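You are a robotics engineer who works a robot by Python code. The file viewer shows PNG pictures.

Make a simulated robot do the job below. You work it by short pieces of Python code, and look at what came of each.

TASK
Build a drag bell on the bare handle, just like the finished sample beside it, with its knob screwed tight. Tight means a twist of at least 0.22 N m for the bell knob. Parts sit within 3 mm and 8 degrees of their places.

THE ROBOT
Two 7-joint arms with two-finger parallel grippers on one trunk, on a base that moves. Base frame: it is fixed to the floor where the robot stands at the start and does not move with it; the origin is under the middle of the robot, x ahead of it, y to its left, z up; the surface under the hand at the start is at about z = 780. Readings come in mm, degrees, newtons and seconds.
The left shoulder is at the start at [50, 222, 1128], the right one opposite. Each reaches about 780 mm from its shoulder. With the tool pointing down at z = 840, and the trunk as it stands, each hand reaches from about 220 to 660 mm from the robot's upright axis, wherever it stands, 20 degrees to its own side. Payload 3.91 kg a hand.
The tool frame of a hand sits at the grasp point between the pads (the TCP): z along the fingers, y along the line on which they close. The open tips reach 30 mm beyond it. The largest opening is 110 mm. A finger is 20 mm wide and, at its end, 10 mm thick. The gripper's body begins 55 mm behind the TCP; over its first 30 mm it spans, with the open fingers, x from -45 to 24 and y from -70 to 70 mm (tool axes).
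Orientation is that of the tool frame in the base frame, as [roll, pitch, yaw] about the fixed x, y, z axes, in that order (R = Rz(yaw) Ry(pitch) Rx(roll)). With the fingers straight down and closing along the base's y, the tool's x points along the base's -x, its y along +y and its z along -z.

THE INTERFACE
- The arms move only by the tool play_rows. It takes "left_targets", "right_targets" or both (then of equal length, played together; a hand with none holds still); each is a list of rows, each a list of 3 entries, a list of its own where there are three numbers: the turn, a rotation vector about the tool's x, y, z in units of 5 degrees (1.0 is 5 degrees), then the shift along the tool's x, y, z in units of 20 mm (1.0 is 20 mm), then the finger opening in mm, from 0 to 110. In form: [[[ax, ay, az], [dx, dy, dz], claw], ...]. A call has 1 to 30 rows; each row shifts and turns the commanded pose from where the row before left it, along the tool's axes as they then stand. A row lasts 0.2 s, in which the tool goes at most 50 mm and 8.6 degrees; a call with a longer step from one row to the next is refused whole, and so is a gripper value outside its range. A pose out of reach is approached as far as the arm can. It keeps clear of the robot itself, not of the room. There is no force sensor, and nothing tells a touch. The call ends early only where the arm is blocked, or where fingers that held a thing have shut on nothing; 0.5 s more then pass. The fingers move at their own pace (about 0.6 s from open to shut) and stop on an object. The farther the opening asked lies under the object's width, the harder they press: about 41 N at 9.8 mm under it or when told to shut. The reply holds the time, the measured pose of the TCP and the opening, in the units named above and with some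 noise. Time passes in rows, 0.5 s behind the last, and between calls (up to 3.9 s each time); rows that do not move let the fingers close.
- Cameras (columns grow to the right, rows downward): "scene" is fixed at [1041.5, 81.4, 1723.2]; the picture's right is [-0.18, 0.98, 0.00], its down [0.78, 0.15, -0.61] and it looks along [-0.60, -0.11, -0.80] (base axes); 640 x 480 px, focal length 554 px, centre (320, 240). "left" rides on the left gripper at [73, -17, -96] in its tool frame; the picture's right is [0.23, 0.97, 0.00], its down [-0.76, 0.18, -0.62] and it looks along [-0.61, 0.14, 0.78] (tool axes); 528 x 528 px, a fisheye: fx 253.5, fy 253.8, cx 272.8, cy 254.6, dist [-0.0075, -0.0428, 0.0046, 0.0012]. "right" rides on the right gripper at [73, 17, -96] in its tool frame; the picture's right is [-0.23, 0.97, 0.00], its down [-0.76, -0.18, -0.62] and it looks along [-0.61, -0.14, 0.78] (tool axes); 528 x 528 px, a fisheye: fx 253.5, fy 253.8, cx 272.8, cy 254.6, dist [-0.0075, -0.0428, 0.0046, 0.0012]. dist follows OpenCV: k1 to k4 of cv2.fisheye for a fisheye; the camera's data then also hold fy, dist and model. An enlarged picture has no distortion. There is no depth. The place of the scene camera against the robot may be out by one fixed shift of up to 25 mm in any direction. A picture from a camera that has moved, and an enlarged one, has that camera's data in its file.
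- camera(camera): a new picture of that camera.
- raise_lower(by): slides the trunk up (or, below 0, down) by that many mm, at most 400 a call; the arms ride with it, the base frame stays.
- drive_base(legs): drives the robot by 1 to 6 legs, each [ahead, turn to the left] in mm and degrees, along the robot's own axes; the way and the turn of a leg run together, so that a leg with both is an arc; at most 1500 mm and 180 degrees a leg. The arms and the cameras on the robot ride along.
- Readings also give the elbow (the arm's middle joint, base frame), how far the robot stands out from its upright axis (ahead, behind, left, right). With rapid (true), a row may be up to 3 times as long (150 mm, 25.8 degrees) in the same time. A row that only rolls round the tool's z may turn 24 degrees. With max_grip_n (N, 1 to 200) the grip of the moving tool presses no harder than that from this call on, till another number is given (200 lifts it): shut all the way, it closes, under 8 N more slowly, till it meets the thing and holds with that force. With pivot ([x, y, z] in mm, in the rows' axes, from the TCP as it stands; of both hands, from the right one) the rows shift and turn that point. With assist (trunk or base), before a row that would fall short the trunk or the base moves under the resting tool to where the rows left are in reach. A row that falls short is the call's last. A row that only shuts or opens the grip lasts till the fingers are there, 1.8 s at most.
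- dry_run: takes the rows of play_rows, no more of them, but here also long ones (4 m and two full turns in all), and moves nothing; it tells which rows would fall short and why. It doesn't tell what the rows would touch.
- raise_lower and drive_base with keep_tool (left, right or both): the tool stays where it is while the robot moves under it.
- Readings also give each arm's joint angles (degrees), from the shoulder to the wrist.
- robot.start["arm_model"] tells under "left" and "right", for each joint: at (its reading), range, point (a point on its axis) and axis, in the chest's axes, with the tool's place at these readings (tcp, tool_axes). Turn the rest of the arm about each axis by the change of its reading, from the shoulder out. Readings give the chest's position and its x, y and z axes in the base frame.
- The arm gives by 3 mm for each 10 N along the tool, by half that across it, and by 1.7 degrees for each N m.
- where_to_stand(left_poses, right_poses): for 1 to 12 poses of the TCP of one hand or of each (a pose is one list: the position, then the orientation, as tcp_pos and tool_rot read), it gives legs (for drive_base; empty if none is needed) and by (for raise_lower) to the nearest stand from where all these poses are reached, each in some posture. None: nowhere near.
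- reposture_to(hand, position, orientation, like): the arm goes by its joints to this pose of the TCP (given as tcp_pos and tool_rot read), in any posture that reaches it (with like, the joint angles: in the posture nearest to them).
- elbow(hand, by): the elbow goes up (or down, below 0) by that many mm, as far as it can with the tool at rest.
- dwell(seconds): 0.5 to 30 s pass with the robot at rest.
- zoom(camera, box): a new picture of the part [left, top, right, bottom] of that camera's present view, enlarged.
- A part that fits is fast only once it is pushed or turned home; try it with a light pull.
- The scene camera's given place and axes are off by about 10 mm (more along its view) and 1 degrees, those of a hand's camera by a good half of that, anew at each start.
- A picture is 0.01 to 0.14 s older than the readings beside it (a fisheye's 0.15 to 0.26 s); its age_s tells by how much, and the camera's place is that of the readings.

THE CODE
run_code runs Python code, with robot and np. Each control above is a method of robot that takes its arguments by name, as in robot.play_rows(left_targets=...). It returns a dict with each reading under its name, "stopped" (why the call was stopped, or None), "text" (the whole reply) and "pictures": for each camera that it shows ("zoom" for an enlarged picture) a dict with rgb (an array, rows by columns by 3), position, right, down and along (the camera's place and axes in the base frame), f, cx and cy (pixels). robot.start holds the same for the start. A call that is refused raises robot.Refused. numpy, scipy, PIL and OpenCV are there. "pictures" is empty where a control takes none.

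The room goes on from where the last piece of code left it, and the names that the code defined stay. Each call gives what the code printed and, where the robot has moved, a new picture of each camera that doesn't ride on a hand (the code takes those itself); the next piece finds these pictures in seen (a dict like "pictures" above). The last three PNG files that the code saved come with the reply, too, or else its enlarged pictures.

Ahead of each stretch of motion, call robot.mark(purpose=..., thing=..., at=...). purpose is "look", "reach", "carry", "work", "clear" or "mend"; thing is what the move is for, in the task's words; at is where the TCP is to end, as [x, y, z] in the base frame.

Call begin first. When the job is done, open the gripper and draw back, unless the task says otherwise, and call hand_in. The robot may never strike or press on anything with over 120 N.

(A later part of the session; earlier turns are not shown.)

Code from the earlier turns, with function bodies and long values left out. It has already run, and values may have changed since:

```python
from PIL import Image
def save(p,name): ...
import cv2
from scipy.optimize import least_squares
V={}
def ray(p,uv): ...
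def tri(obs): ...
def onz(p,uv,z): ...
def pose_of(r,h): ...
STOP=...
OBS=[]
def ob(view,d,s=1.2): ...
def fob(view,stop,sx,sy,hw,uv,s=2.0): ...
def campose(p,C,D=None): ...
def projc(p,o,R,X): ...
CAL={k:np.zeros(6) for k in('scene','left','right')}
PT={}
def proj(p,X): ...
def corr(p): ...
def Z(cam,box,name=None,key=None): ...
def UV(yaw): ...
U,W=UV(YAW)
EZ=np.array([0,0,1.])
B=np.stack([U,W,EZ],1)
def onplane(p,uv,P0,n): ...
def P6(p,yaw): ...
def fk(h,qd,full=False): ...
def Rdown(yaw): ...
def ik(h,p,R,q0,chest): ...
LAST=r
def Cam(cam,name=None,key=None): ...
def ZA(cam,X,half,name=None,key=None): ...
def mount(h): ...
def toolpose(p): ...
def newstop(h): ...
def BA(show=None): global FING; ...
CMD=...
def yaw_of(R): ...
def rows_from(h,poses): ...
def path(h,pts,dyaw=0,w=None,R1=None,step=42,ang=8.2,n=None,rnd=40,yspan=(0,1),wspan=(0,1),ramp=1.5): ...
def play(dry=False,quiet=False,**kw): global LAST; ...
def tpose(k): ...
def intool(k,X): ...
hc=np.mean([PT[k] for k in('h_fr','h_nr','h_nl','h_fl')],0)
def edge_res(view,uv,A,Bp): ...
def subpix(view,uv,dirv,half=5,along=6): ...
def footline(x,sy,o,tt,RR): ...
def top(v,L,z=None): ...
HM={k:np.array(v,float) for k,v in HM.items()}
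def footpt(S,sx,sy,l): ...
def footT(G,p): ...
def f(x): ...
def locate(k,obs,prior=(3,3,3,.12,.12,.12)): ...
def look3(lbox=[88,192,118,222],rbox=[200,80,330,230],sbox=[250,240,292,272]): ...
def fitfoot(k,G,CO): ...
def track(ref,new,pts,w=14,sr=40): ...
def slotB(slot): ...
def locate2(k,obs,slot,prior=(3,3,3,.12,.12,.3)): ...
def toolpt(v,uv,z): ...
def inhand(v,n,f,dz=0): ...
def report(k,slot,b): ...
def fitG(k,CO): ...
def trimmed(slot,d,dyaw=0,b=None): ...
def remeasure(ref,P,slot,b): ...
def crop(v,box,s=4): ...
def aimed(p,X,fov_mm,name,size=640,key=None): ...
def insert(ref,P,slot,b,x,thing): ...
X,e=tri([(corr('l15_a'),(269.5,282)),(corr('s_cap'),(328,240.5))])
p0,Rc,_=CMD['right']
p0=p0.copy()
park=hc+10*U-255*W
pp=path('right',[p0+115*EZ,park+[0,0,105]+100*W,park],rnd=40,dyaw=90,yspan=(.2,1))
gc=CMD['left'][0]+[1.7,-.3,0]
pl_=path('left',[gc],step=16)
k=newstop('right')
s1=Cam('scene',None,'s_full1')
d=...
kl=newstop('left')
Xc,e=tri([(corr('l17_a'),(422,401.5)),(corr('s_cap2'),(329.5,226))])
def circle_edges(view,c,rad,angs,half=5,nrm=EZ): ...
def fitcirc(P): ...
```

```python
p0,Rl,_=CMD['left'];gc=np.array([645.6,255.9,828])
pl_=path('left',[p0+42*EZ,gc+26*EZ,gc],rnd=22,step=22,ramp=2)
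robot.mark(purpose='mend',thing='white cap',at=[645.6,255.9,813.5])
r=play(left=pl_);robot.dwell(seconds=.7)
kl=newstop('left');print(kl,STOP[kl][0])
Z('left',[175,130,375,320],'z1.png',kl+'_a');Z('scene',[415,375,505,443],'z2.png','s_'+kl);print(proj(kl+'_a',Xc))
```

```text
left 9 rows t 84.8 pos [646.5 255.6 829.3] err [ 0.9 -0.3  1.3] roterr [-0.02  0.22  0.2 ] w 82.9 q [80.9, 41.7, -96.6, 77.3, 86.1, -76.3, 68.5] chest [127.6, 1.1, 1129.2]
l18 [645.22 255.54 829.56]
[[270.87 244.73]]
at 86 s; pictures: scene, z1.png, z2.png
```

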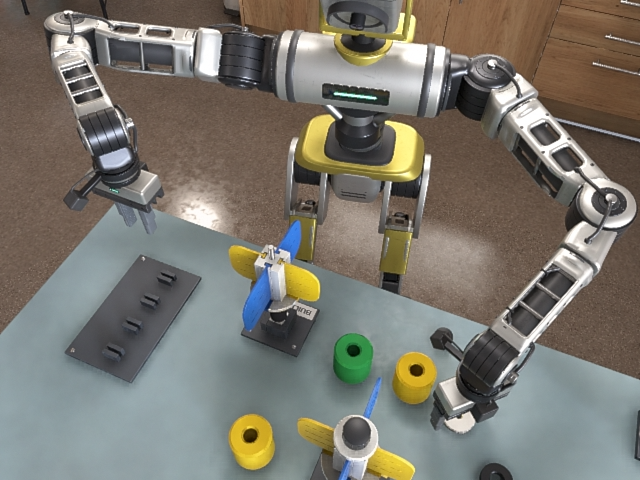

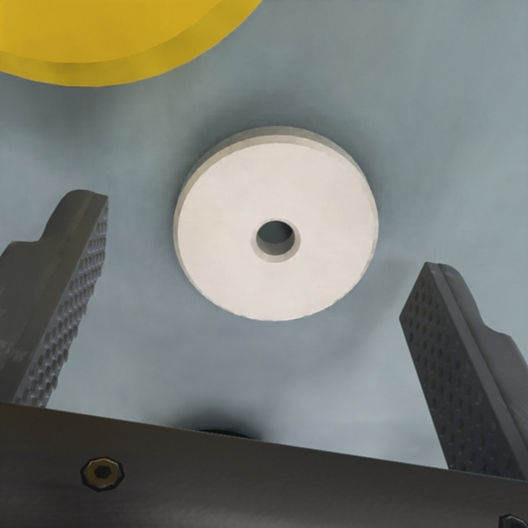

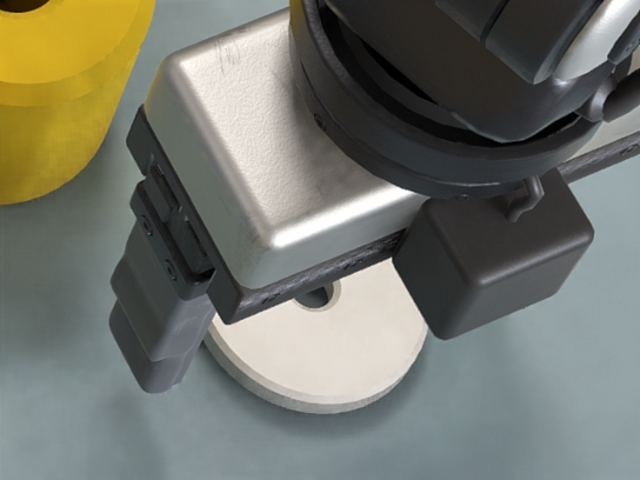

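```python
fob('l18_a','l18',1,-1,41.45,(109,195),1.2);fob('l18_a','l18',1,1,41.45,(424,262),1.2);fob('l18_a','l18',-1,1,41.45,(399,319),1.2)
ob('l15_a',{'cap':(269.5,282)});ob('s_cap',{'cap':(328,240.5)});ob('l17_a',{'cap2':(422,401.5)});ob('s_cap2',{'cap2':(329.5,226)});ob('l18_a',{'cap2':(275.5,240)})
OBS[:]=[o for o in OBS if V[o[0]]['stop'] not in('l2',)]
CAL_old={k:v.copy() for k,v in CAL.items()}
BA(['cap','cap2','stud','green'])
def capfit(v,c,rad=27.5,angs=range(0,360,15)):
    E_=circle_edges(v,c,rad,angs,3);o=corr(v)['position'];cc,rr=fitcirc(np.array([onz(corr(v),uv,c[2]) for uv in E_]))
    return o+(np.r_[cc,c[2]]-o)*rad/rr
for v,n in(('l15_a','cap'),('l17_a','cap2'),('l18_a','cap2')):
    c=capfit(v,PT[n]);print(v,c,intool(V[v]['stop'],c),intool(V[v]['stop'],PT[n]))
```

```text
scene [  2.15 -16.82  -1.98   0.44   0.14   0.03] +- [1.69 2.41 1.16 0.14 0.1  0.06]
left [-2.13  2.52 -8.73 -0.25 -0.15  0.38] +- [0.35 0.56 0.72 0.12 0.1  0.09]
right [ 6.1  -1.11 -1.08 -0.2   0.21  0.23] +- [0.31 0.52 0.69 0.1  0.1  0.08]
finger [ 9.66 30.16  0.79] cost 82.91842174314132
l17 [-0.5   0.17 -0.23  0.01  0.   -0.02]
l18 [ 0.68 -0.01  0.21 -0.   -0.01 -0.  ]
r0 [ 0.24  0.07  0.06  0.16  0.11 -0.07]
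r1 [-0.46 -1.29 -0.05 -0.06 -0.03  0.04]
r2 [ 1.02  0.03  1.35 -0.08  0.03 -0.08]
r4 [ 0.07  0.76 -0.57  0.03  0.01  0.03]
cap [640.27 342.07 788.14] +- [0.6  0.58 1.45] [  19.94  447.99 -214.55]
cap2 [642.76 256.72 790.19] +- [0.55 0.44 1.36] [  41.2   365.29 -212.5 ]
stud [ 521.64  -90.44 1032.63] +- [0.35 0.34 0.89] [-0.31 -0.03 29.95]
green [582.15  60.94 847.51] +- [0.6  0.46 1.27] [  25.29  160.96 -155.17]
  big ('r0_hubtop', 'sL_f') [-2.53  0.92]
  big ('r2_a', 'ft1') [ 0.99 -2.59]
l15_a [640.44 342.1  788.39] [-1.02 -1.56 91.59] [-0.87 -1.5  91.85]
l17_a [641.63 257.56 793.37] [ 47.71 -70.04  18.46] [ 47.2  -71.35  21.64]
l18_a [642.75 256.76 790.61] [ 1.97  2.64 39.16] [ 1.99  2.61 39.58]
at 86 s; pictures: none, as the robot has not moved
```

```python
p0,Rl,_=CMD['left'];gc=p0+Rl@np.array([2.0,2.6,15.0])
robot.mark(purpose='reach',thing='white cap',at=gc.tolist())
pl_=path('left',[gc],n=4,w=70)+[(gc,Rl,70),(gc,Rl,40)]
r=play(left=pl_,max_grip_n=25);robot.dwell(seconds=.5)
kl=newstop('left');print(kl,STOP[kl][0])
Z('left',[215,160,345,290],'z1.png',kl+'_a');Z('scene',[415,375,505,443],'z2.png','s_'+kl);
```

```text
left 6 rows t 87.4 pos [641.6 256.6 813.9] err [-0.93 -0.45  0.9 ] roterr [-0.02  0.22  0.2 ] w 57.2 q [80.3, 41.7, -98.6, 77.2, 86.1, -73.9, 68.7] chest [127.6, 1.1, 1129.2]
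l19 [643.29 256.68 814.45]
at 88 s; pictures: scene, z1.png, z2.png
```

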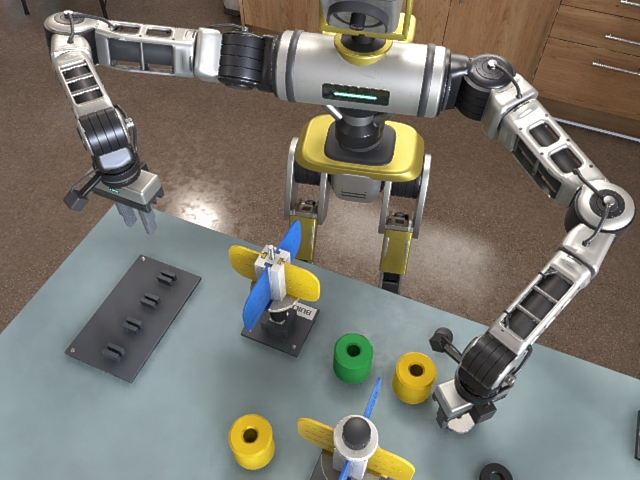

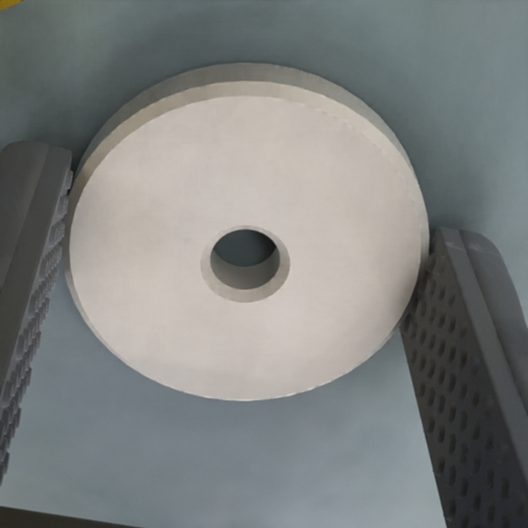

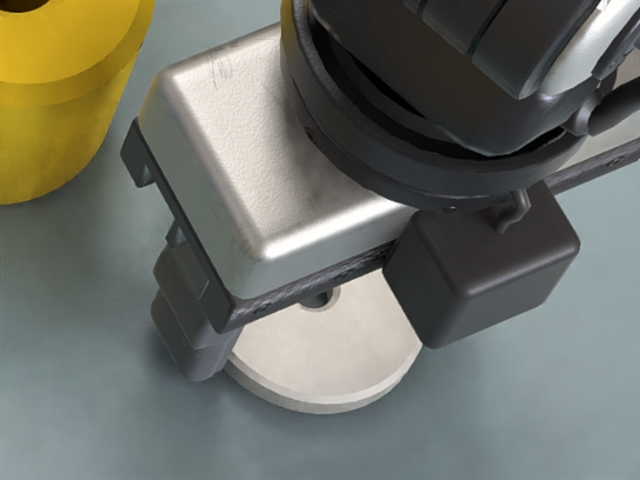

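```python
t19,R19=STOP['l19'];cin=intool('l19',capfit('l19_a',t19+R19@[0,0,24.3]));cin=intool('l19',capfit('l19_a',t19+R19@cin));print(cin)
p0,Rl,_=CMD['left'];ST=np.array([hc[0],hc[1],1032.7])
t=ST-Rl@(cin+[0,0,9])+7*EZ
pl_=path('left',[[p0[0]-10,p0[1],1105],t+28*EZ,t+4*EZ],rnd=130,step=36,ramp=3)+[(t,Rl,40)]
play(left=pl_,dry=True)
robot.mark(purpose='carry',thing='white cap',at=(t-37*EZ).tolist())
r=play(left=pl_);robot.dwell(seconds=.8)
def side(name='z3.png',z=1025,fov=110):
    k=newstop('right');zz=Z('right',[8,280,62,360],None,k+'_s');return aimed(zz,np.array([hc[0],hc[1],z]),fov,name)
kl=newstop('left');print(kl,STOP[kl][0])
Z('left',[205,140,355,290],'z1.png',kl+'_a');Z('scene',[232,212,312,272],'z2.png','s_'+kl);sv=side()
```

```text
[-0.47 -0.06 24.04]
21 every row is in reach
left 21 rows t 92.4 pos [ 523.   -90.  1073.3] err [1.48 0.68 0.56] roterr [-0.02  0.22  0.2 ] w 57.2 q [108.5, -2.9, -86.3, 76.2, 107.5, -96.9, 112.8] chest [127.4, 0.4, 1127.5]
l20 [ 523.29  -90.34 1073.59]
at 93 s; pictures: scene, z1.png, z2.png, z3.png
```

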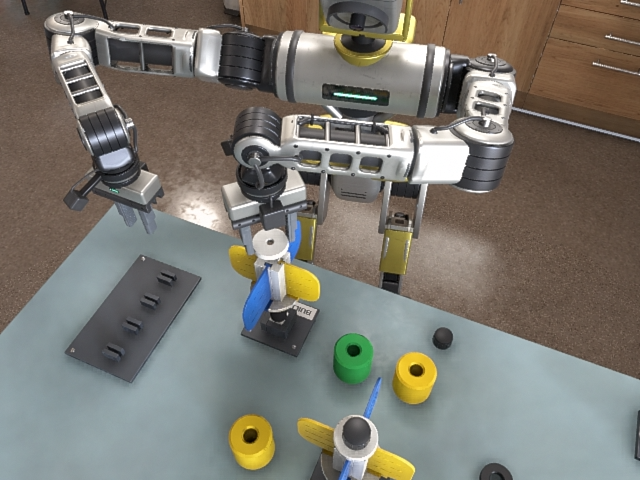

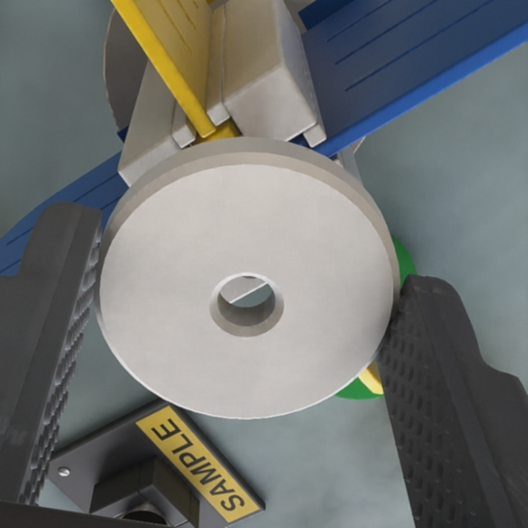

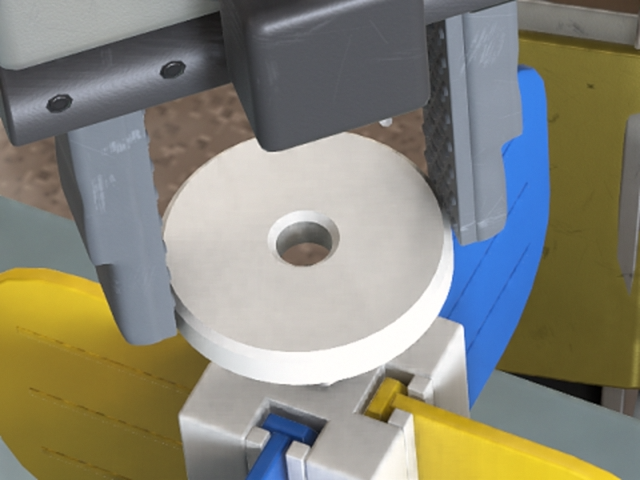

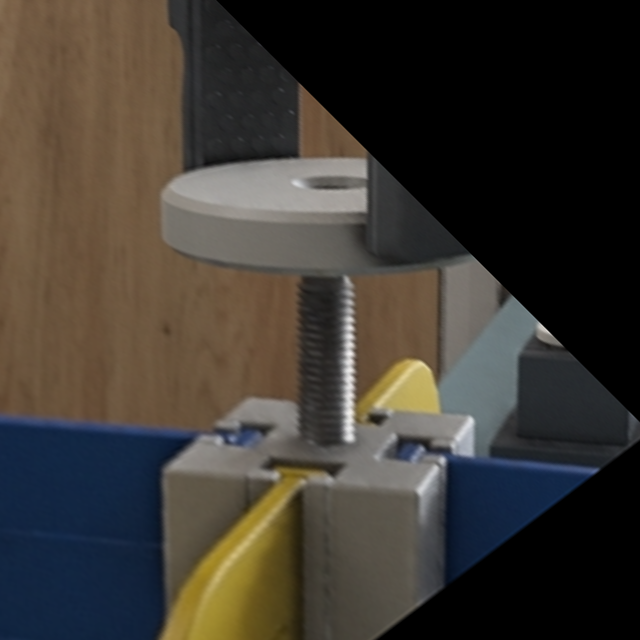

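```python
def side(name='z3.png',z=1025,fov=110):
    k=newstop('right');zz=Z('right',[2,280,58,375],None,k+'_s');return aimed(zz,np.array([hc[0],hc[1],z]),fov,name)
def pj(p,X):return projc(p,p['position'],np.stack([p['right'],p['down'],p['along']],1),X)
hcN=np.mean([PT[k] for k in('h_fr','h_nr','h_nl','h_fl')],0);print(hcN,PT['stud'])
dd=[np.array(uv)-pj(sv,hcN+B@HM[n])[0] for n,uv in {'h_nr':(163,469),'h_fr':(418,491),'h_fl':(474,417),'h_nl':(248,398)}.items()];print(dd,pj(sv,hcN+25*EZ))
sv2=dict(sv);sv2['cx']+=np.mean(dd,0)[0];sv2['cy']+=np.mean(dd,0)[1]
Xh,e=tri([(sv2,(331.5,183)),(corr('s_l20'),(303,238))]);print((Xh-hcN)@B,e)
t20,R20=STOP['l20'];c2=capfit('l20_a',t20+R20@cin);print(intool('l20',c2),(c2-hcN)@B)
print((capfit('s_l20',Xh,angs=range(-100,110,10))-hcN)@B)
```

```text
[ 521.75  -90.33 1002.61] [ 521.64  -90.44 1032.63]
[array([ 5.49, -2.2 ]), array([ 7.2 , -4.81]), array([ 8.05, -2.23]), array([ 6.54, -2.33])] [[318.89 305.03]]
[ 1.13  0.05 45.62] [0.15, 0.15]
[-0.62 -0.21 24.1 ] [ 2.02  0.58 46.88]
[-0.83 -1.15 42.24]
at 93 s; pictures: none, as the robot has not moved
```

```python
p0,Rl,_=CMD['left'];t=p0-1.1*U-.1*W
robot.mark(purpose='carry',thing='white cap',at=(t-37*EZ).tolist())
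r=play(left=[(t-2*EZ,Rl,40),(t-5*EZ,Rl,40),(t-9*EZ,Rl,40),(t-13.5*EZ,Rl,40)]);r=robot.dwell(seconds=.5)
kl=newstop('left');print(kl,STOP[kl][0],CMD['left'][0])
Z('left',[205,140,355,290],'z1.png',kl+'_a');Z('scene',[232,212,312,272],'z2.png','s_'+kl);sv=side()
```

```text
left 4 rows t 94.3 pos [ 520.8  -90.5 1058.6] err [ 0.37  0.03 -0.64] roterr [-0.02  0.22  0.2 ] w 57.2 q [107.8, -2.4, -88.0, 78.0, 107.3, -94.8, 113.6] chest [128.2, -0.4, 1128.2]
l21 [ 521.63  -90.74 1059.81] [ 520.43  -90.53 1059.24]
at 95 s; pictures: scene, z1.png, z2.png, z3.png
```

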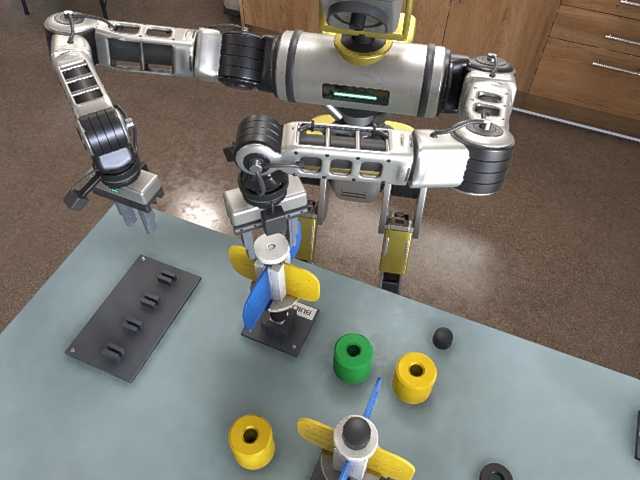

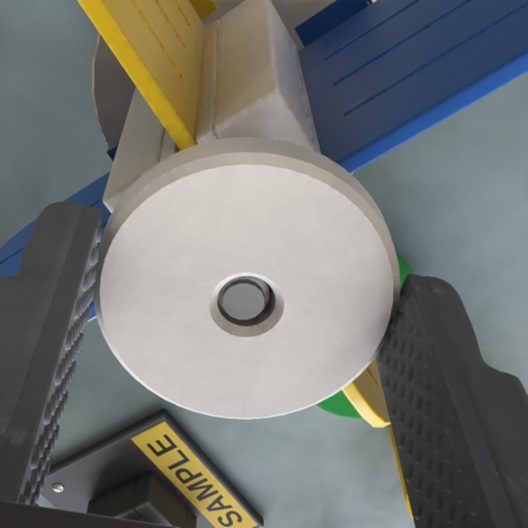

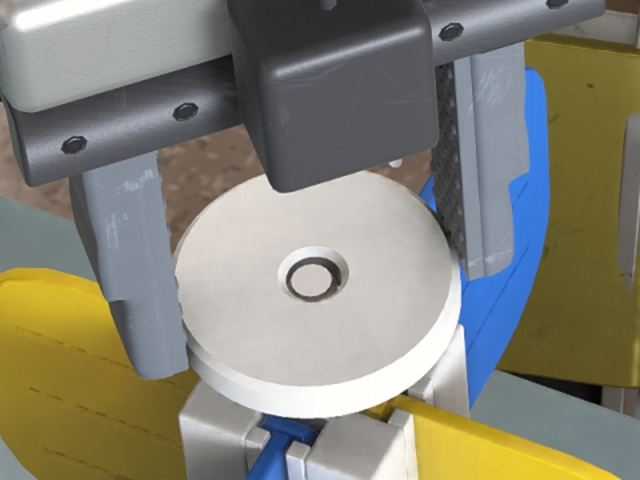

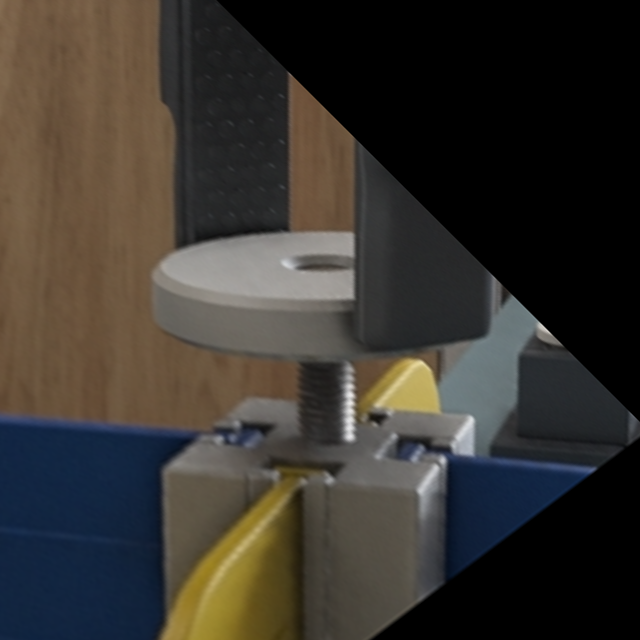

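```python
p0,Rl,_=CMD['left'];t=p0+.4*U-24.2*EZ
robot.mark(purpose='carry',thing='white cap',at=t.tolist())
r=play(left=path('left',[t],n=4));robot.dwell(seconds=.5);sv=side('z1.png')
robot.mark(purpose='clear',thing='white cap',at=(t+EZ).tolist())
r=play(left=[(t+.7*EZ,Rl,40),(t+.7*EZ,Rl,72)]);robot.dwell(seconds=.5)
kl=newstop('left');Z('scene',[232,218,312,278],'z2.png','s_'+kl);sv=side()
print('knob',tri([(corr('s_parts'),(358,66)),(corr('l0_parts'),(250,148)),(corr('r0_parts'),(267,200)),(corr('l1_parts'),(445,121)),(corr('r1_parts'),(242,218))]))
```

```text
left 4 rows t 95.9 pos [ 520.6  -89.4 1038.3] err [-0.22  1.22  3.26] roterr [-0.11  0.17  0.2 ] w 57.2 q [105.6, -2.0, -89.3, 79.9, 105.4, -92.8, 114.5] chest [128.1, -0.3, 1128.1]
left 2 rows t 97.2 pos [ 521.6  -89.9 1036.5] err [0.78 0.72 0.76] roterr [-0.02  0.22  0.2 ] w 71.9 q [105.4, -2.0, -89.4, 80.0, 105.3, -92.6, 114.6] chest [128.5, -0.4, 1127.8]
knob (array([498.2 , 222.23, 792.41]), [0.11, 0.69, 0.32, 0.33, 0.52])
at 98 s; pictures: scene, z1.png, z2.png, z3.png
```

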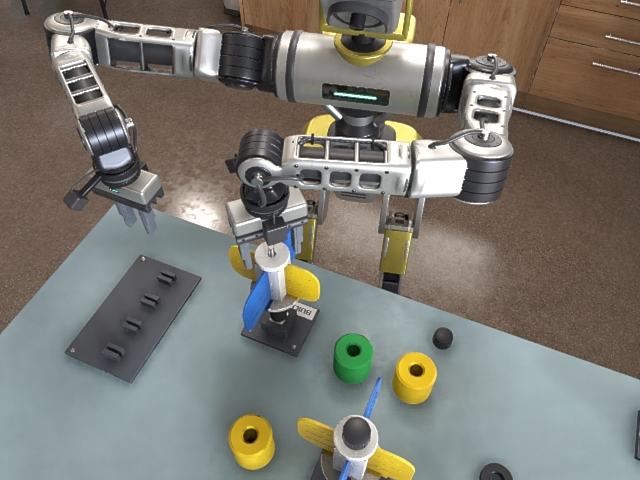

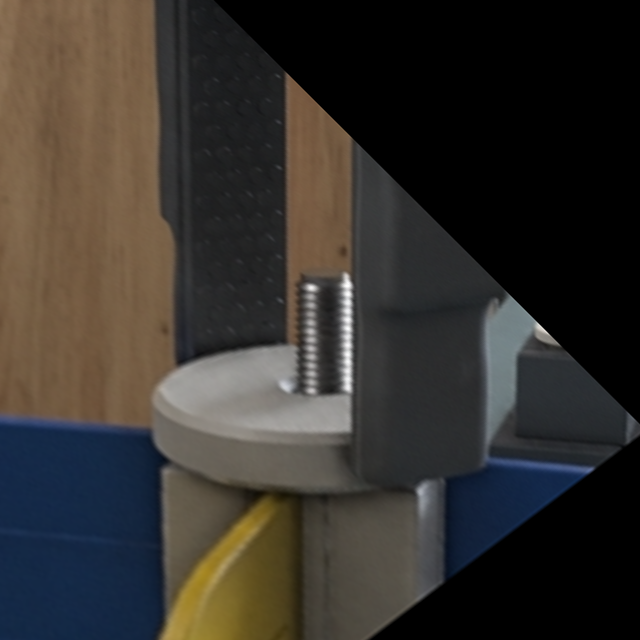

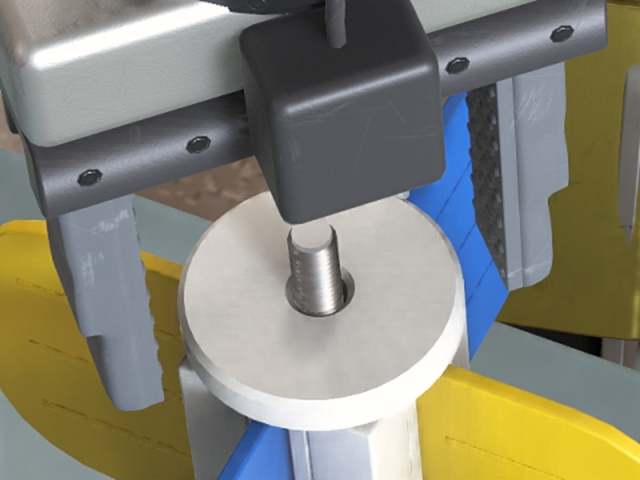

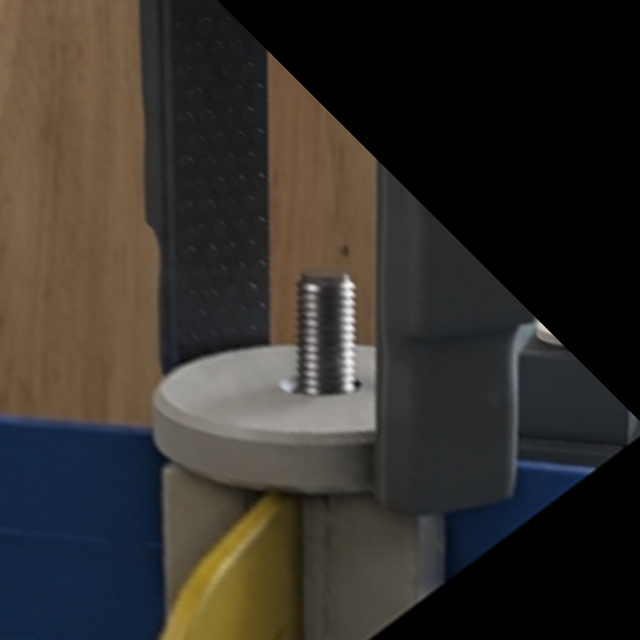

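```python
sv_cap=sv
p0,Rl,_=CMD['left'];gk=np.array([497.7,222.2,850])
pl_=path('left',[p0+75*EZ,[500,170,1070],gk+60*EZ,gk],rnd=55,step=36,ramp=3,dyaw=50,w=60,yspan=(.12,.85),wspan=(.2,.7))
print(np.array([x[0] for x in pl_]));play(left=pl_,dry=True)
robot.mark(purpose='reach',thing='bell knob',at=(gk-33*EZ).tolist())
r=play(left=pl_);robot.dwell(seconds=.7)
kl=newstop('left');print(kl,STOP[kl][0])
Z('left',[200,130,350,280],'z1.png',kl+'_a');ZA('scene',np.array([498,222,800.]),40,'z2.png','s_'+kl);
```

```text
[[ 520.82  -90.62 1044.97]
 [ 520.82  -90.62 1065.74]
 [ 520.31  -84.26 1096.73]
 [ 517.77  -52.51 1104.79]
 [ 515.05  -18.42 1099.46]
 [ 512.33   15.67 1094.13]
 [ 509.6    49.76 1088.8 ]
 [ 506.88   83.85 1083.47]
 [ 504.16  117.92 1078.05]
 [ 501.66  150.27 1066.54]
 [ 499.92  175.07 1042.85]
 [ 499.16  189.13 1011.37]
 [ 498.68  199.86  978.47]
 [ 498.21  210.6   945.56]
 [ 497.82  219.45  912.15]
 [ 497.7   222.2   880.  ]
 [ 497.7   222.2   859.23]
 [ 497.7   222.2   850.  ]]
18 every row is in reach
left 18 rows t 101.8 pos [496.3 223.3 848.9] err [-1.4  1.1 -1.1] roterr [-0.11 -0.09  0.2 ] w 60.1 q [87.6, 57.3, -105.6, 119.4, 79.9, -75.3, 145.6] chest [128.1, 0.1, 1127.9]
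l23 [497.33 223.61 849.8 ]
at 102 s; pictures: scene, z1.png, z2.png
```

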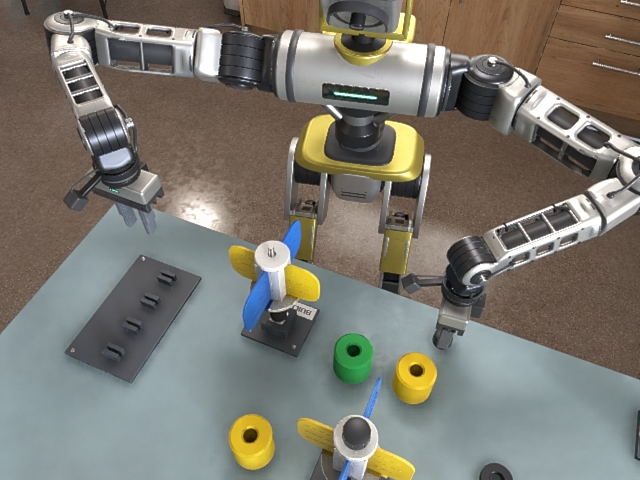

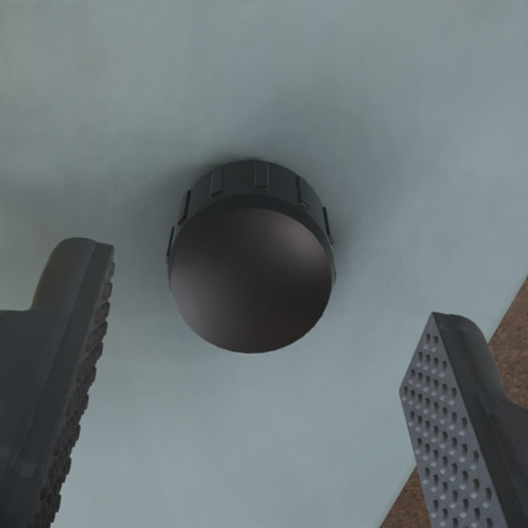

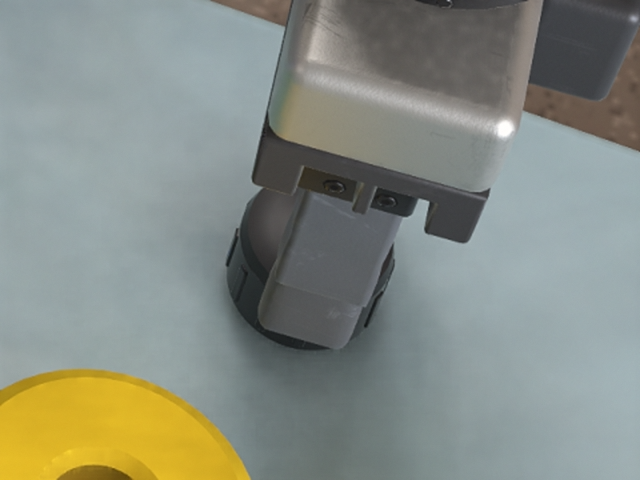

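```python
q=corr('l23_a')
for z in(803,804.5,806):
    cc,rr=fitcirc(np.array([onz(q,uv,z) for uv in[(169,277),(332,283),(252,208),(250,353),(190,232),(312,232),(193,331),(308,332)]]));print(z,cc,rr,intool('l23',np.r_[cc,z]))
q=corr('s_parts');print(tri([(corr('l23_a'),(250.5,281)),(q,(359.5,60.5)),(corr('l1_parts'),(448.5,127))]))
cc,rr=fitcirc(np.array([onz(corr('l23_a'),uv,804.5) for uv in[(169,277),(332,283),(252,208),(250,353)]]));KC=np.r_[cc,804.5]
for uv in [(261,187),(217,193),(304,204),(183,220),(330,240)]:
    d=(onz(corr('l23_a'),uv,798)-KC)@STOP['l23'][1];print(np.hypot(d[0],d[1]),np.degrees(np.arctan2(d[1],d[0])))
print(intool('l23',onz(corr('l23_a'),(250,159),780.5))-intool('l23',KC))
```

```text
803 [500.48 224.12] 17.149744926486544 [-0.96 -2.9  46.81]
804.5 [500.53 223.35] 16.979730175981654 [-0.2  -3.07 45.31]
806 [500.59 222.57] 16.809715425490317 [ 0.56 -3.24 43.82]
(array([499.34, 222.32, 801.8 ]), [1.84, 0.62, 1.41])
18.66742397341399 -6.0819947064269675
18.572072212077327 -34.14410401152364
18.60824845820841 23.523184112621458
18.162316325649442 -63.2661326292614
18.276303519414913 54.1894901449106
[17.68 -4.12 24.02]
at 102 s; pictures: none, as the robot has not moved
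```

```python
p0,Rl,_=CMD['left'];gk=p0+Rl@np.array([-.3,-2.6,34.5])
robot.mark(purpose='reach',thing='bell knob',at=gk.tolist())
pl_=path('left',[gk],n=5,w=50)+[(gk,Rl,50),(gk,Rl,20)]
r=play(left=pl_,max_grip_n=25);robot.dwell(seconds=.5)
kl=newstop('left');print(kl,STOP[kl][0])
Z('left',[225,180,345,300],'z1.png',kl+'_a');ZA('scene',np.array([498,222,800.]),40,'z2.png','s_'+kl);
```

```text
left 7 rows t 104.6 pos [499.7 223.5 816.1] err [-0.62  1.36  0.6 ] roterr [-0.06  0.31  0.1 ] w 34.8 q [83.1, 55.5, -106.8, 115.6, 76.6, -71.6, 144.9] chest [128.2, 0.1, 1127.9]
l24 [500.71 223.59 814.45]
at 105 s; pictures: scene, z1.png, z2.png
```

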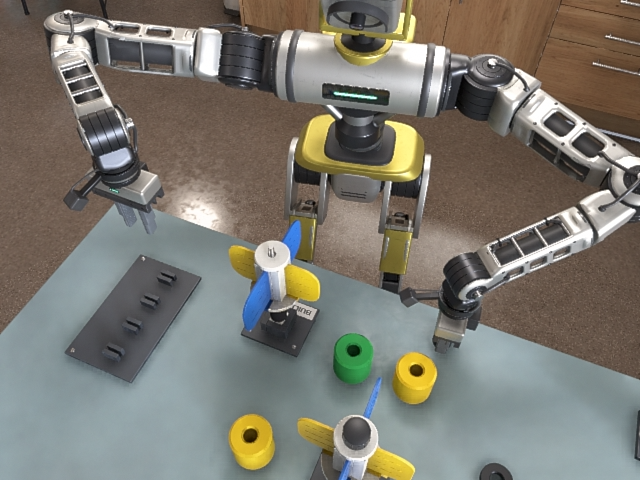

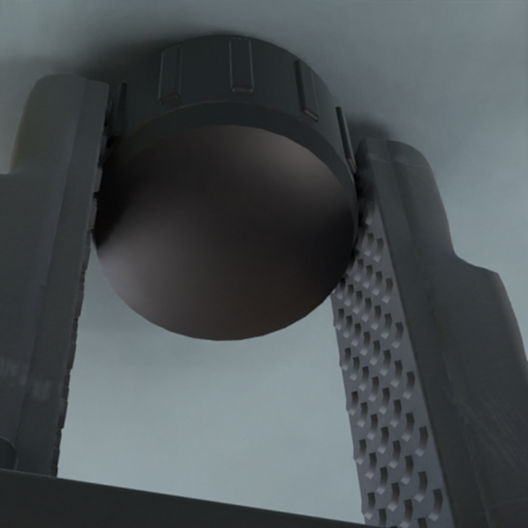

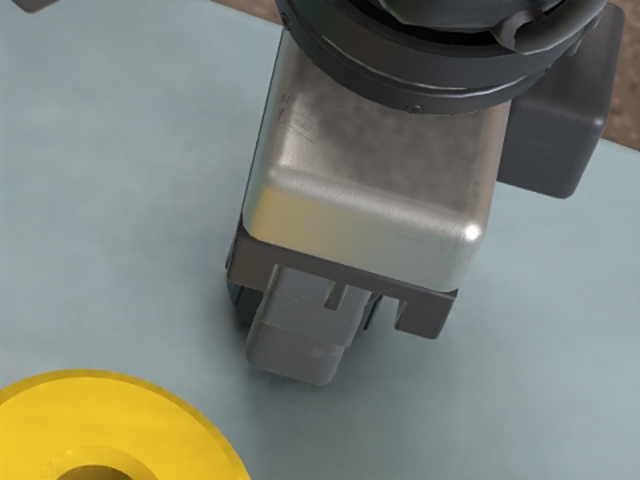

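```python
rim=[(94,232),(358,215),(228,124),(228,341),(320,160),(140,147),(140,312),(320,303)]
for z in(9,10.5,12):print(z,fitcirc(np.array([toolpt('l24_a',uv,z) for uv in rim])))
print(toolpt('l24_a',(228,35),34.5))
p0,Rl,_=CMD['left'];t=np.array([521.0,-90.7,1074.5])
pl_=path('left',[[p0[0],p0[1],1110],t+28*EZ,t+4*EZ],rnd=120,step=36,ramp=3)+[(t,Rl,20)]
play(left=pl_,dry=True)
robot.mark(purpose='carry',thing='bell knob',at=(t-10*EZ).tolist())
r=play(left=pl_);robot.dwell(seconds=.8)
kl=newstop('left');print(kl,STOP[kl][0])
Z('left',[205,130,365,290],'z1.png',kl+'_a');Z('scene',[232,212,312,272],'z2.png','s_'+kl);sv=side()
```

```text
9 (array([ 2.08, -0.4 ]), np.float64(16.72009504036579))
10.5 (array([ 1.1 , -0.15]), np.float64(16.94126462641911))
12 (array([0.12, 0.11]), np.float64(17.16243421247243))
[18.47 -3.49 34.5 ]
20 every row is in reach
left 20 rows t 109.5 pos [ 523.1  -91.3 1076.4] err [ 2.1 -0.6  1.9] roterr [-0.06  0.31  0.1 ] w 34.8 q [112.1, -2.7, -90.4, 76.2, 112.0, -93.6, 161.7] chest [128.2, 0.1, 1127.1]
l25 [ 522.06  -89.43 1075.67]
at 110 s; pictures: scene, z1.png, z2.png, z3.png
```

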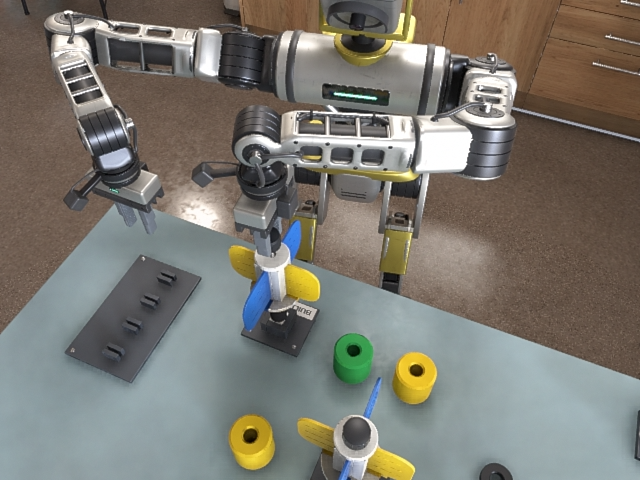

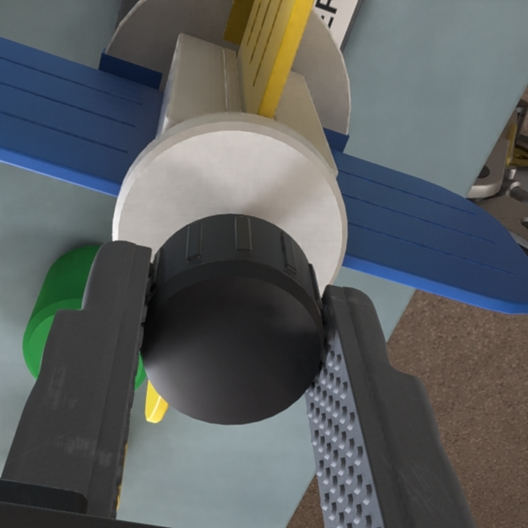

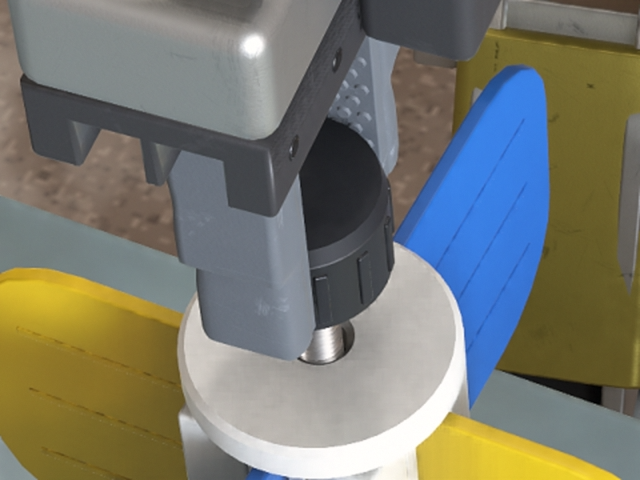

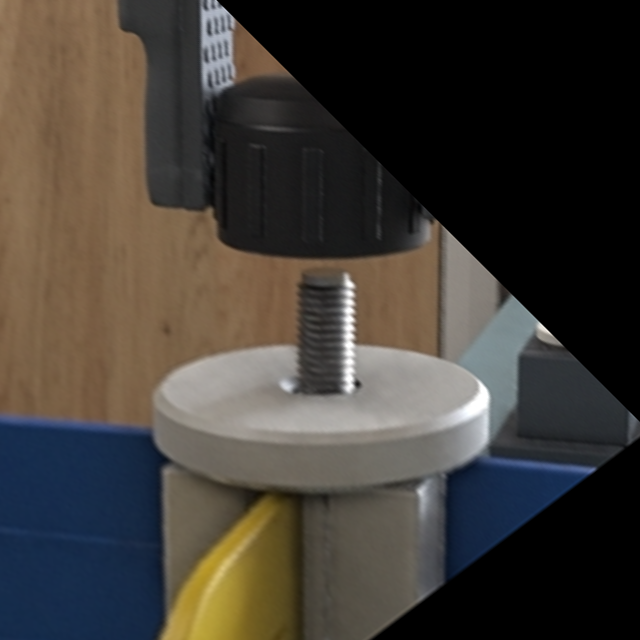

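```python
sv3=dict(sv);d=np.array([327,275])-pj(sv,hcN+30*EZ)[0];sv3['cx']+=d[0];sv3['cy']+=d[1];print(d)
def rimres(p,uv,c,rad):
    X=onz(p,uv,c[2]);o,d=ray(p,uv);n=(X-c)/np.linalg.norm(X-c);tg=np.cross(EZ,n);m=np.cross(tg,d);m/=np.linalg.norm(m);return (np.linalg.norm(X-c)-rad)*abs(m@n)
E_=circle_edges('s_l25',hcN+36.6*EZ,18,range(25,95,10),5);print(E_)
f=lambda x:[rimres(corr('s_l25'),uv,x[:3],x[3]) for uv in E_]+[rimres(sv3,uv,x[:3],x[3]) for uv in[(217,236),(431.5,236),(324,258.5),(260,254),(390,254)]]
s=least_squares(f,np.r_[hcN+36.6*EZ,18]);print((s.x[:3]-hcN)@B,s.x[3],s.fun)
c=capfit('s_l22',hcN+9*EZ,angs=range(-120,120,10));print('cap (scene)',(c-hcN)@B)
E_=circle_edges('s_l22',hcN+9*EZ,27.5,range(-120,120,10),4);print((np.r_[fitcirc(np.array([onz(corr('s_l22'),uv,hcN[2]+9.5) for uv in E_]))[0],0]-hcN)@B)
for z in (62,64,66):print(z,fitcirc(np.array([toolpt('l25_a',uv,z) for uv in[(119,232),(342,240),(232,130),(152,160),(312,162)]])))
print(STOP['l25'][1].T@B)
```

```text
[ 8.11 -1.56]
[[326.19 328.01]
 [342.26 327.13]
 [354.77 317.5 ]
 [367.07 309.66]
 [381.69 304.3 ]
 [385.72 289.95]
 [391.56 278.75]]
[-0.23 -0.71 36.86] 18.198144523926878 [-0.29  0.45 -0.25 -0.23  0.89 -0.26 -0.31  0.05 -0.03  0.01 -0.04 -0.01]
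cap (scene) [ 1.32  0.63 11.06]
[    0.43    -0.06 -1002.61]
62 (array([-0.6 ,  0.68]), np.float64(27.316309029868737))
64 (array([-1.52,  0.92]), np.float64(27.64463440987442))
66 (array([-2.44,  1.17]), np.float64(27.972959789880097))
[[ 0.08 -1.    0.01]
 [-1.   -0.08  0.  ]
 [-0.   -0.01 -1.  ]]
at 110 s; pictures: none, as the robot has not moved
```

```python
def side(name='z3.png',z=1025,fov=110):
    k=newstop('right');zz=Z('right',[2,280,58,375],None,k+'_s');return aimed(zz,np.array([hc[0],hc[1],z]),fov,name)
def lookk():
    r=robot.dwell(seconds=.5);kl=newstop('left');print(kl,STOP[kl][0],'cmd',CMD['left'][0],'yaw',yaw_of(STOP[kl][1]),yaw_of(CMD['left'][1]),r['left_joint angles'],r['left_width'],r['chest position'])
    Z('left',[205,130,365,290],'z1.png',kl+'_a');Z('scene',[232,212,322,302],'z2.png','s_'+kl);return side()
p0,Rl,_=CMD['left'];t=p0+.2*U+.9*W
robot.mark(purpose='carry',thing='bell knob',at=(t-12*EZ).tolist())
r=play(left=[(t-2*EZ,Rl,20),(t-5*EZ,Rl,20),(t-8.5*EZ,Rl,20),(t-12*EZ,Rl,20)]);sv=lookk()
```

```text
left 4 rows t 112.0 pos [ 520.9  -88.4 1062.8] err [-0.49  1.47  0.3 ] roterr [-0.06  0.31  0.1 ] w 34.8 q [110.9, -2.2, -91.1, 78.0, 111.1, -92.4, 162.6] chest [128.2, 0.1, 1127.1]
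l26 [ 521.95  -89.55 1062.36] cmd [ 521.39  -89.87 1062.5 ] yaw -97.83168304655841 -98.00000000000001 [110.9, -2.2, -91.1, 78.0, 111.1, -92.4, 162.6] 34.8 [128.2, 0.1, 1127.1]
at 113 s; pictures: scene, z1.png, z2.png, z3.png
```

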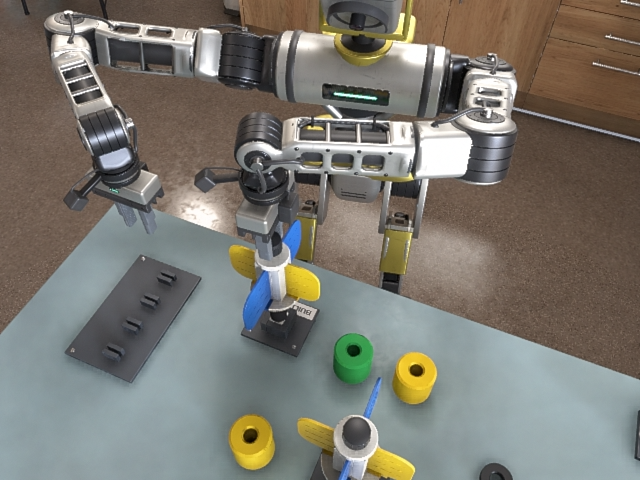

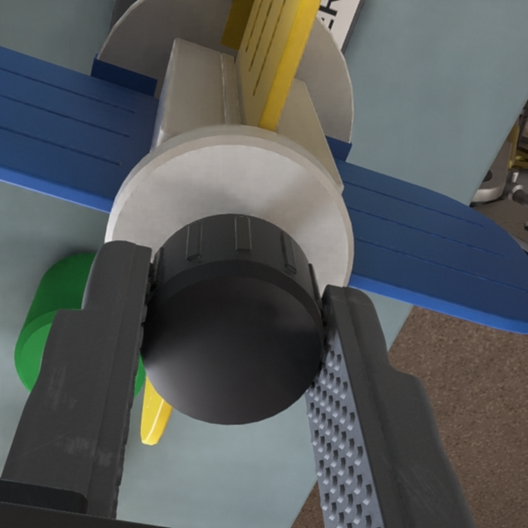

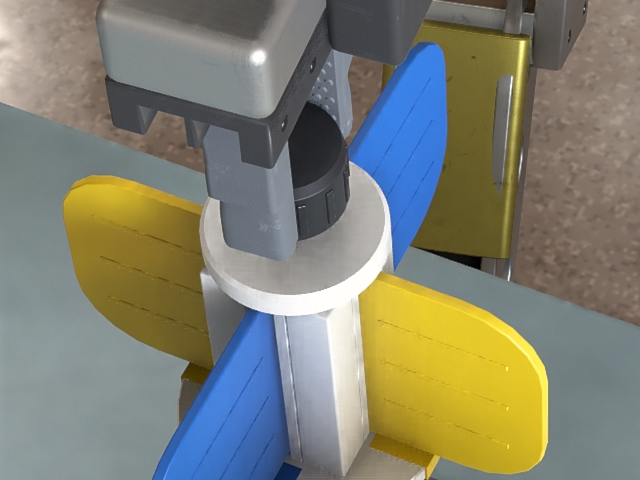

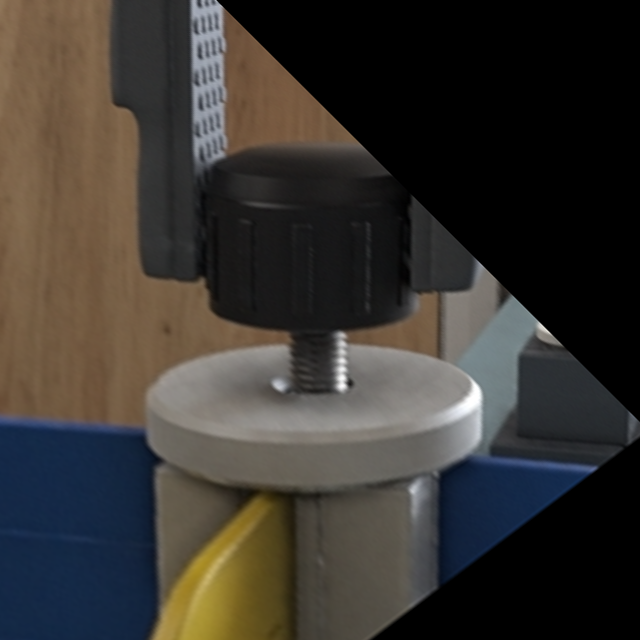

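```python
def knobgap(sv):
    g=sv['rgb'].astype(float).mean(2);col=g[240:440,272:286].mean(1);col2=g[240:440,366:380].mean(1)
    e=[240+np.argmax(np.convolve(np.diff(np.minimum(c,75)),np.ones(5),'same')) for c in(col,col2)];return e
print(knobgap(sv))
p0,Rl,_=CMD['left'];t=p0+1.6*U
robot.mark(purpose='work',thing='bell knob',at=(t-6*EZ).tolist())
r=play(left=[(t-2*EZ,Rl,20),(t-6*EZ,Rl,20)]);sv=lookk();print(knobgap(sv))
```

```text
[np.int64(329), np.int64(326)]
left 2 rows t 113.3 pos [ 522.7  -88.7 1057.2] err [-0.25  1.52  0.7 ] roterr [-0.06  0.31  0.1 ] w 34.8 q [110.3, -2.2, -91.5, 78.1, 110.6, -91.9, 162.4] chest [128.2, 0.1, 1127.1]
l27 [ 522.21  -89.39 1056.8 ] cmd [ 522.95  -90.22 1056.5 ] yaw -97.91691944834993 -98.00000000000001 [110.3, -2.1, -91.5, 78.1, 110.6, -91.9, 162.5] 34.8 [128.2, 0.1, 1127.1]
[np.int64(362), np.int64(362)]
at 114 s; pictures: scene, z1.png, z2.png, z3.png
```

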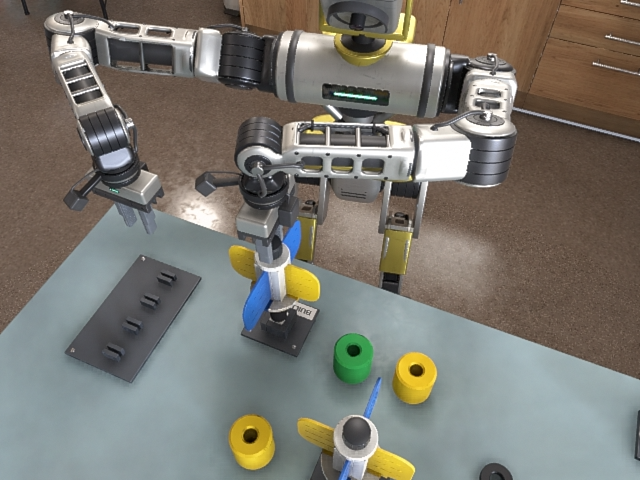

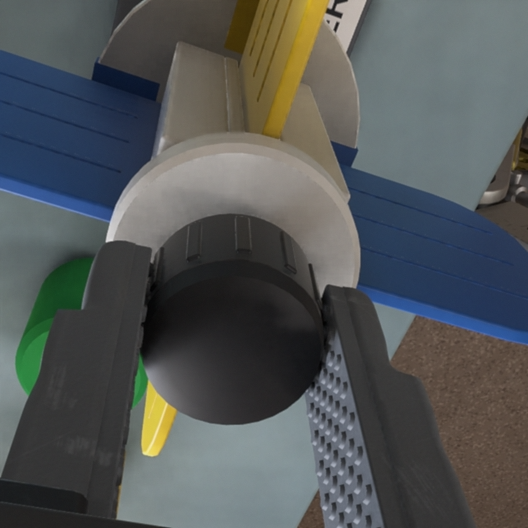

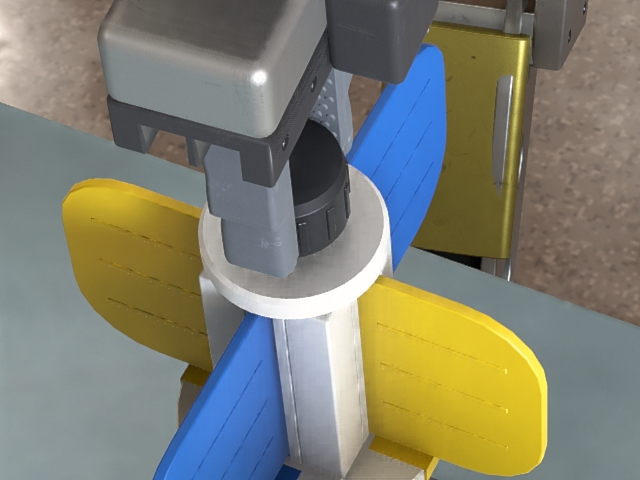

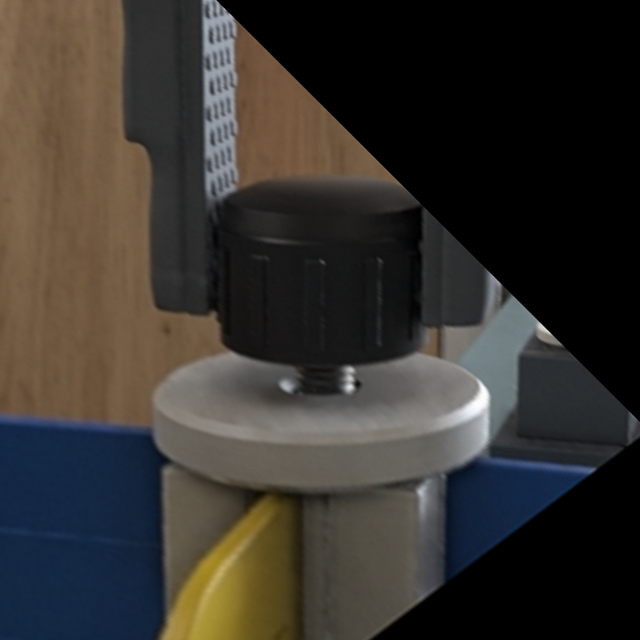

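```python
p0,Rl,_=CMD['left'];t=p0+.3*U
robot.mark(purpose='work',thing='bell knob',at=(t-5*EZ).tolist())
r=play(left=[(t-2.5*EZ,Rl,20),(t-5*EZ,Rl,20)]);sv=lookk();print(knobgap(sv))
```

```text
left 2 rows t 114.5 pos [ 521.8  -89.4 1055.8] err [-1.45  0.89  4.3 ] roterr [-0.1   0.01  0.3 ] w 34.8 q [110.1, -2.3, -91.7, 78.2, 110.2, -91.6, 162.6] chest [128.0, 1.1, 1127.2]
l28 [ 522.61  -90.67 1056.53] cmd [ 523.25  -90.29 1051.5 ] yaw -97.84124735616345 -98.00000000000001 [110.2, -2.3, -91.7, 78.2, 110.2, -91.7, 162.7] 34.8 [128.0, 1.1, 1127.0]
[np.int64(376), np.int64(375)]
at 115 s; pictures: scene, z1.png, z2.png, z3.png
```

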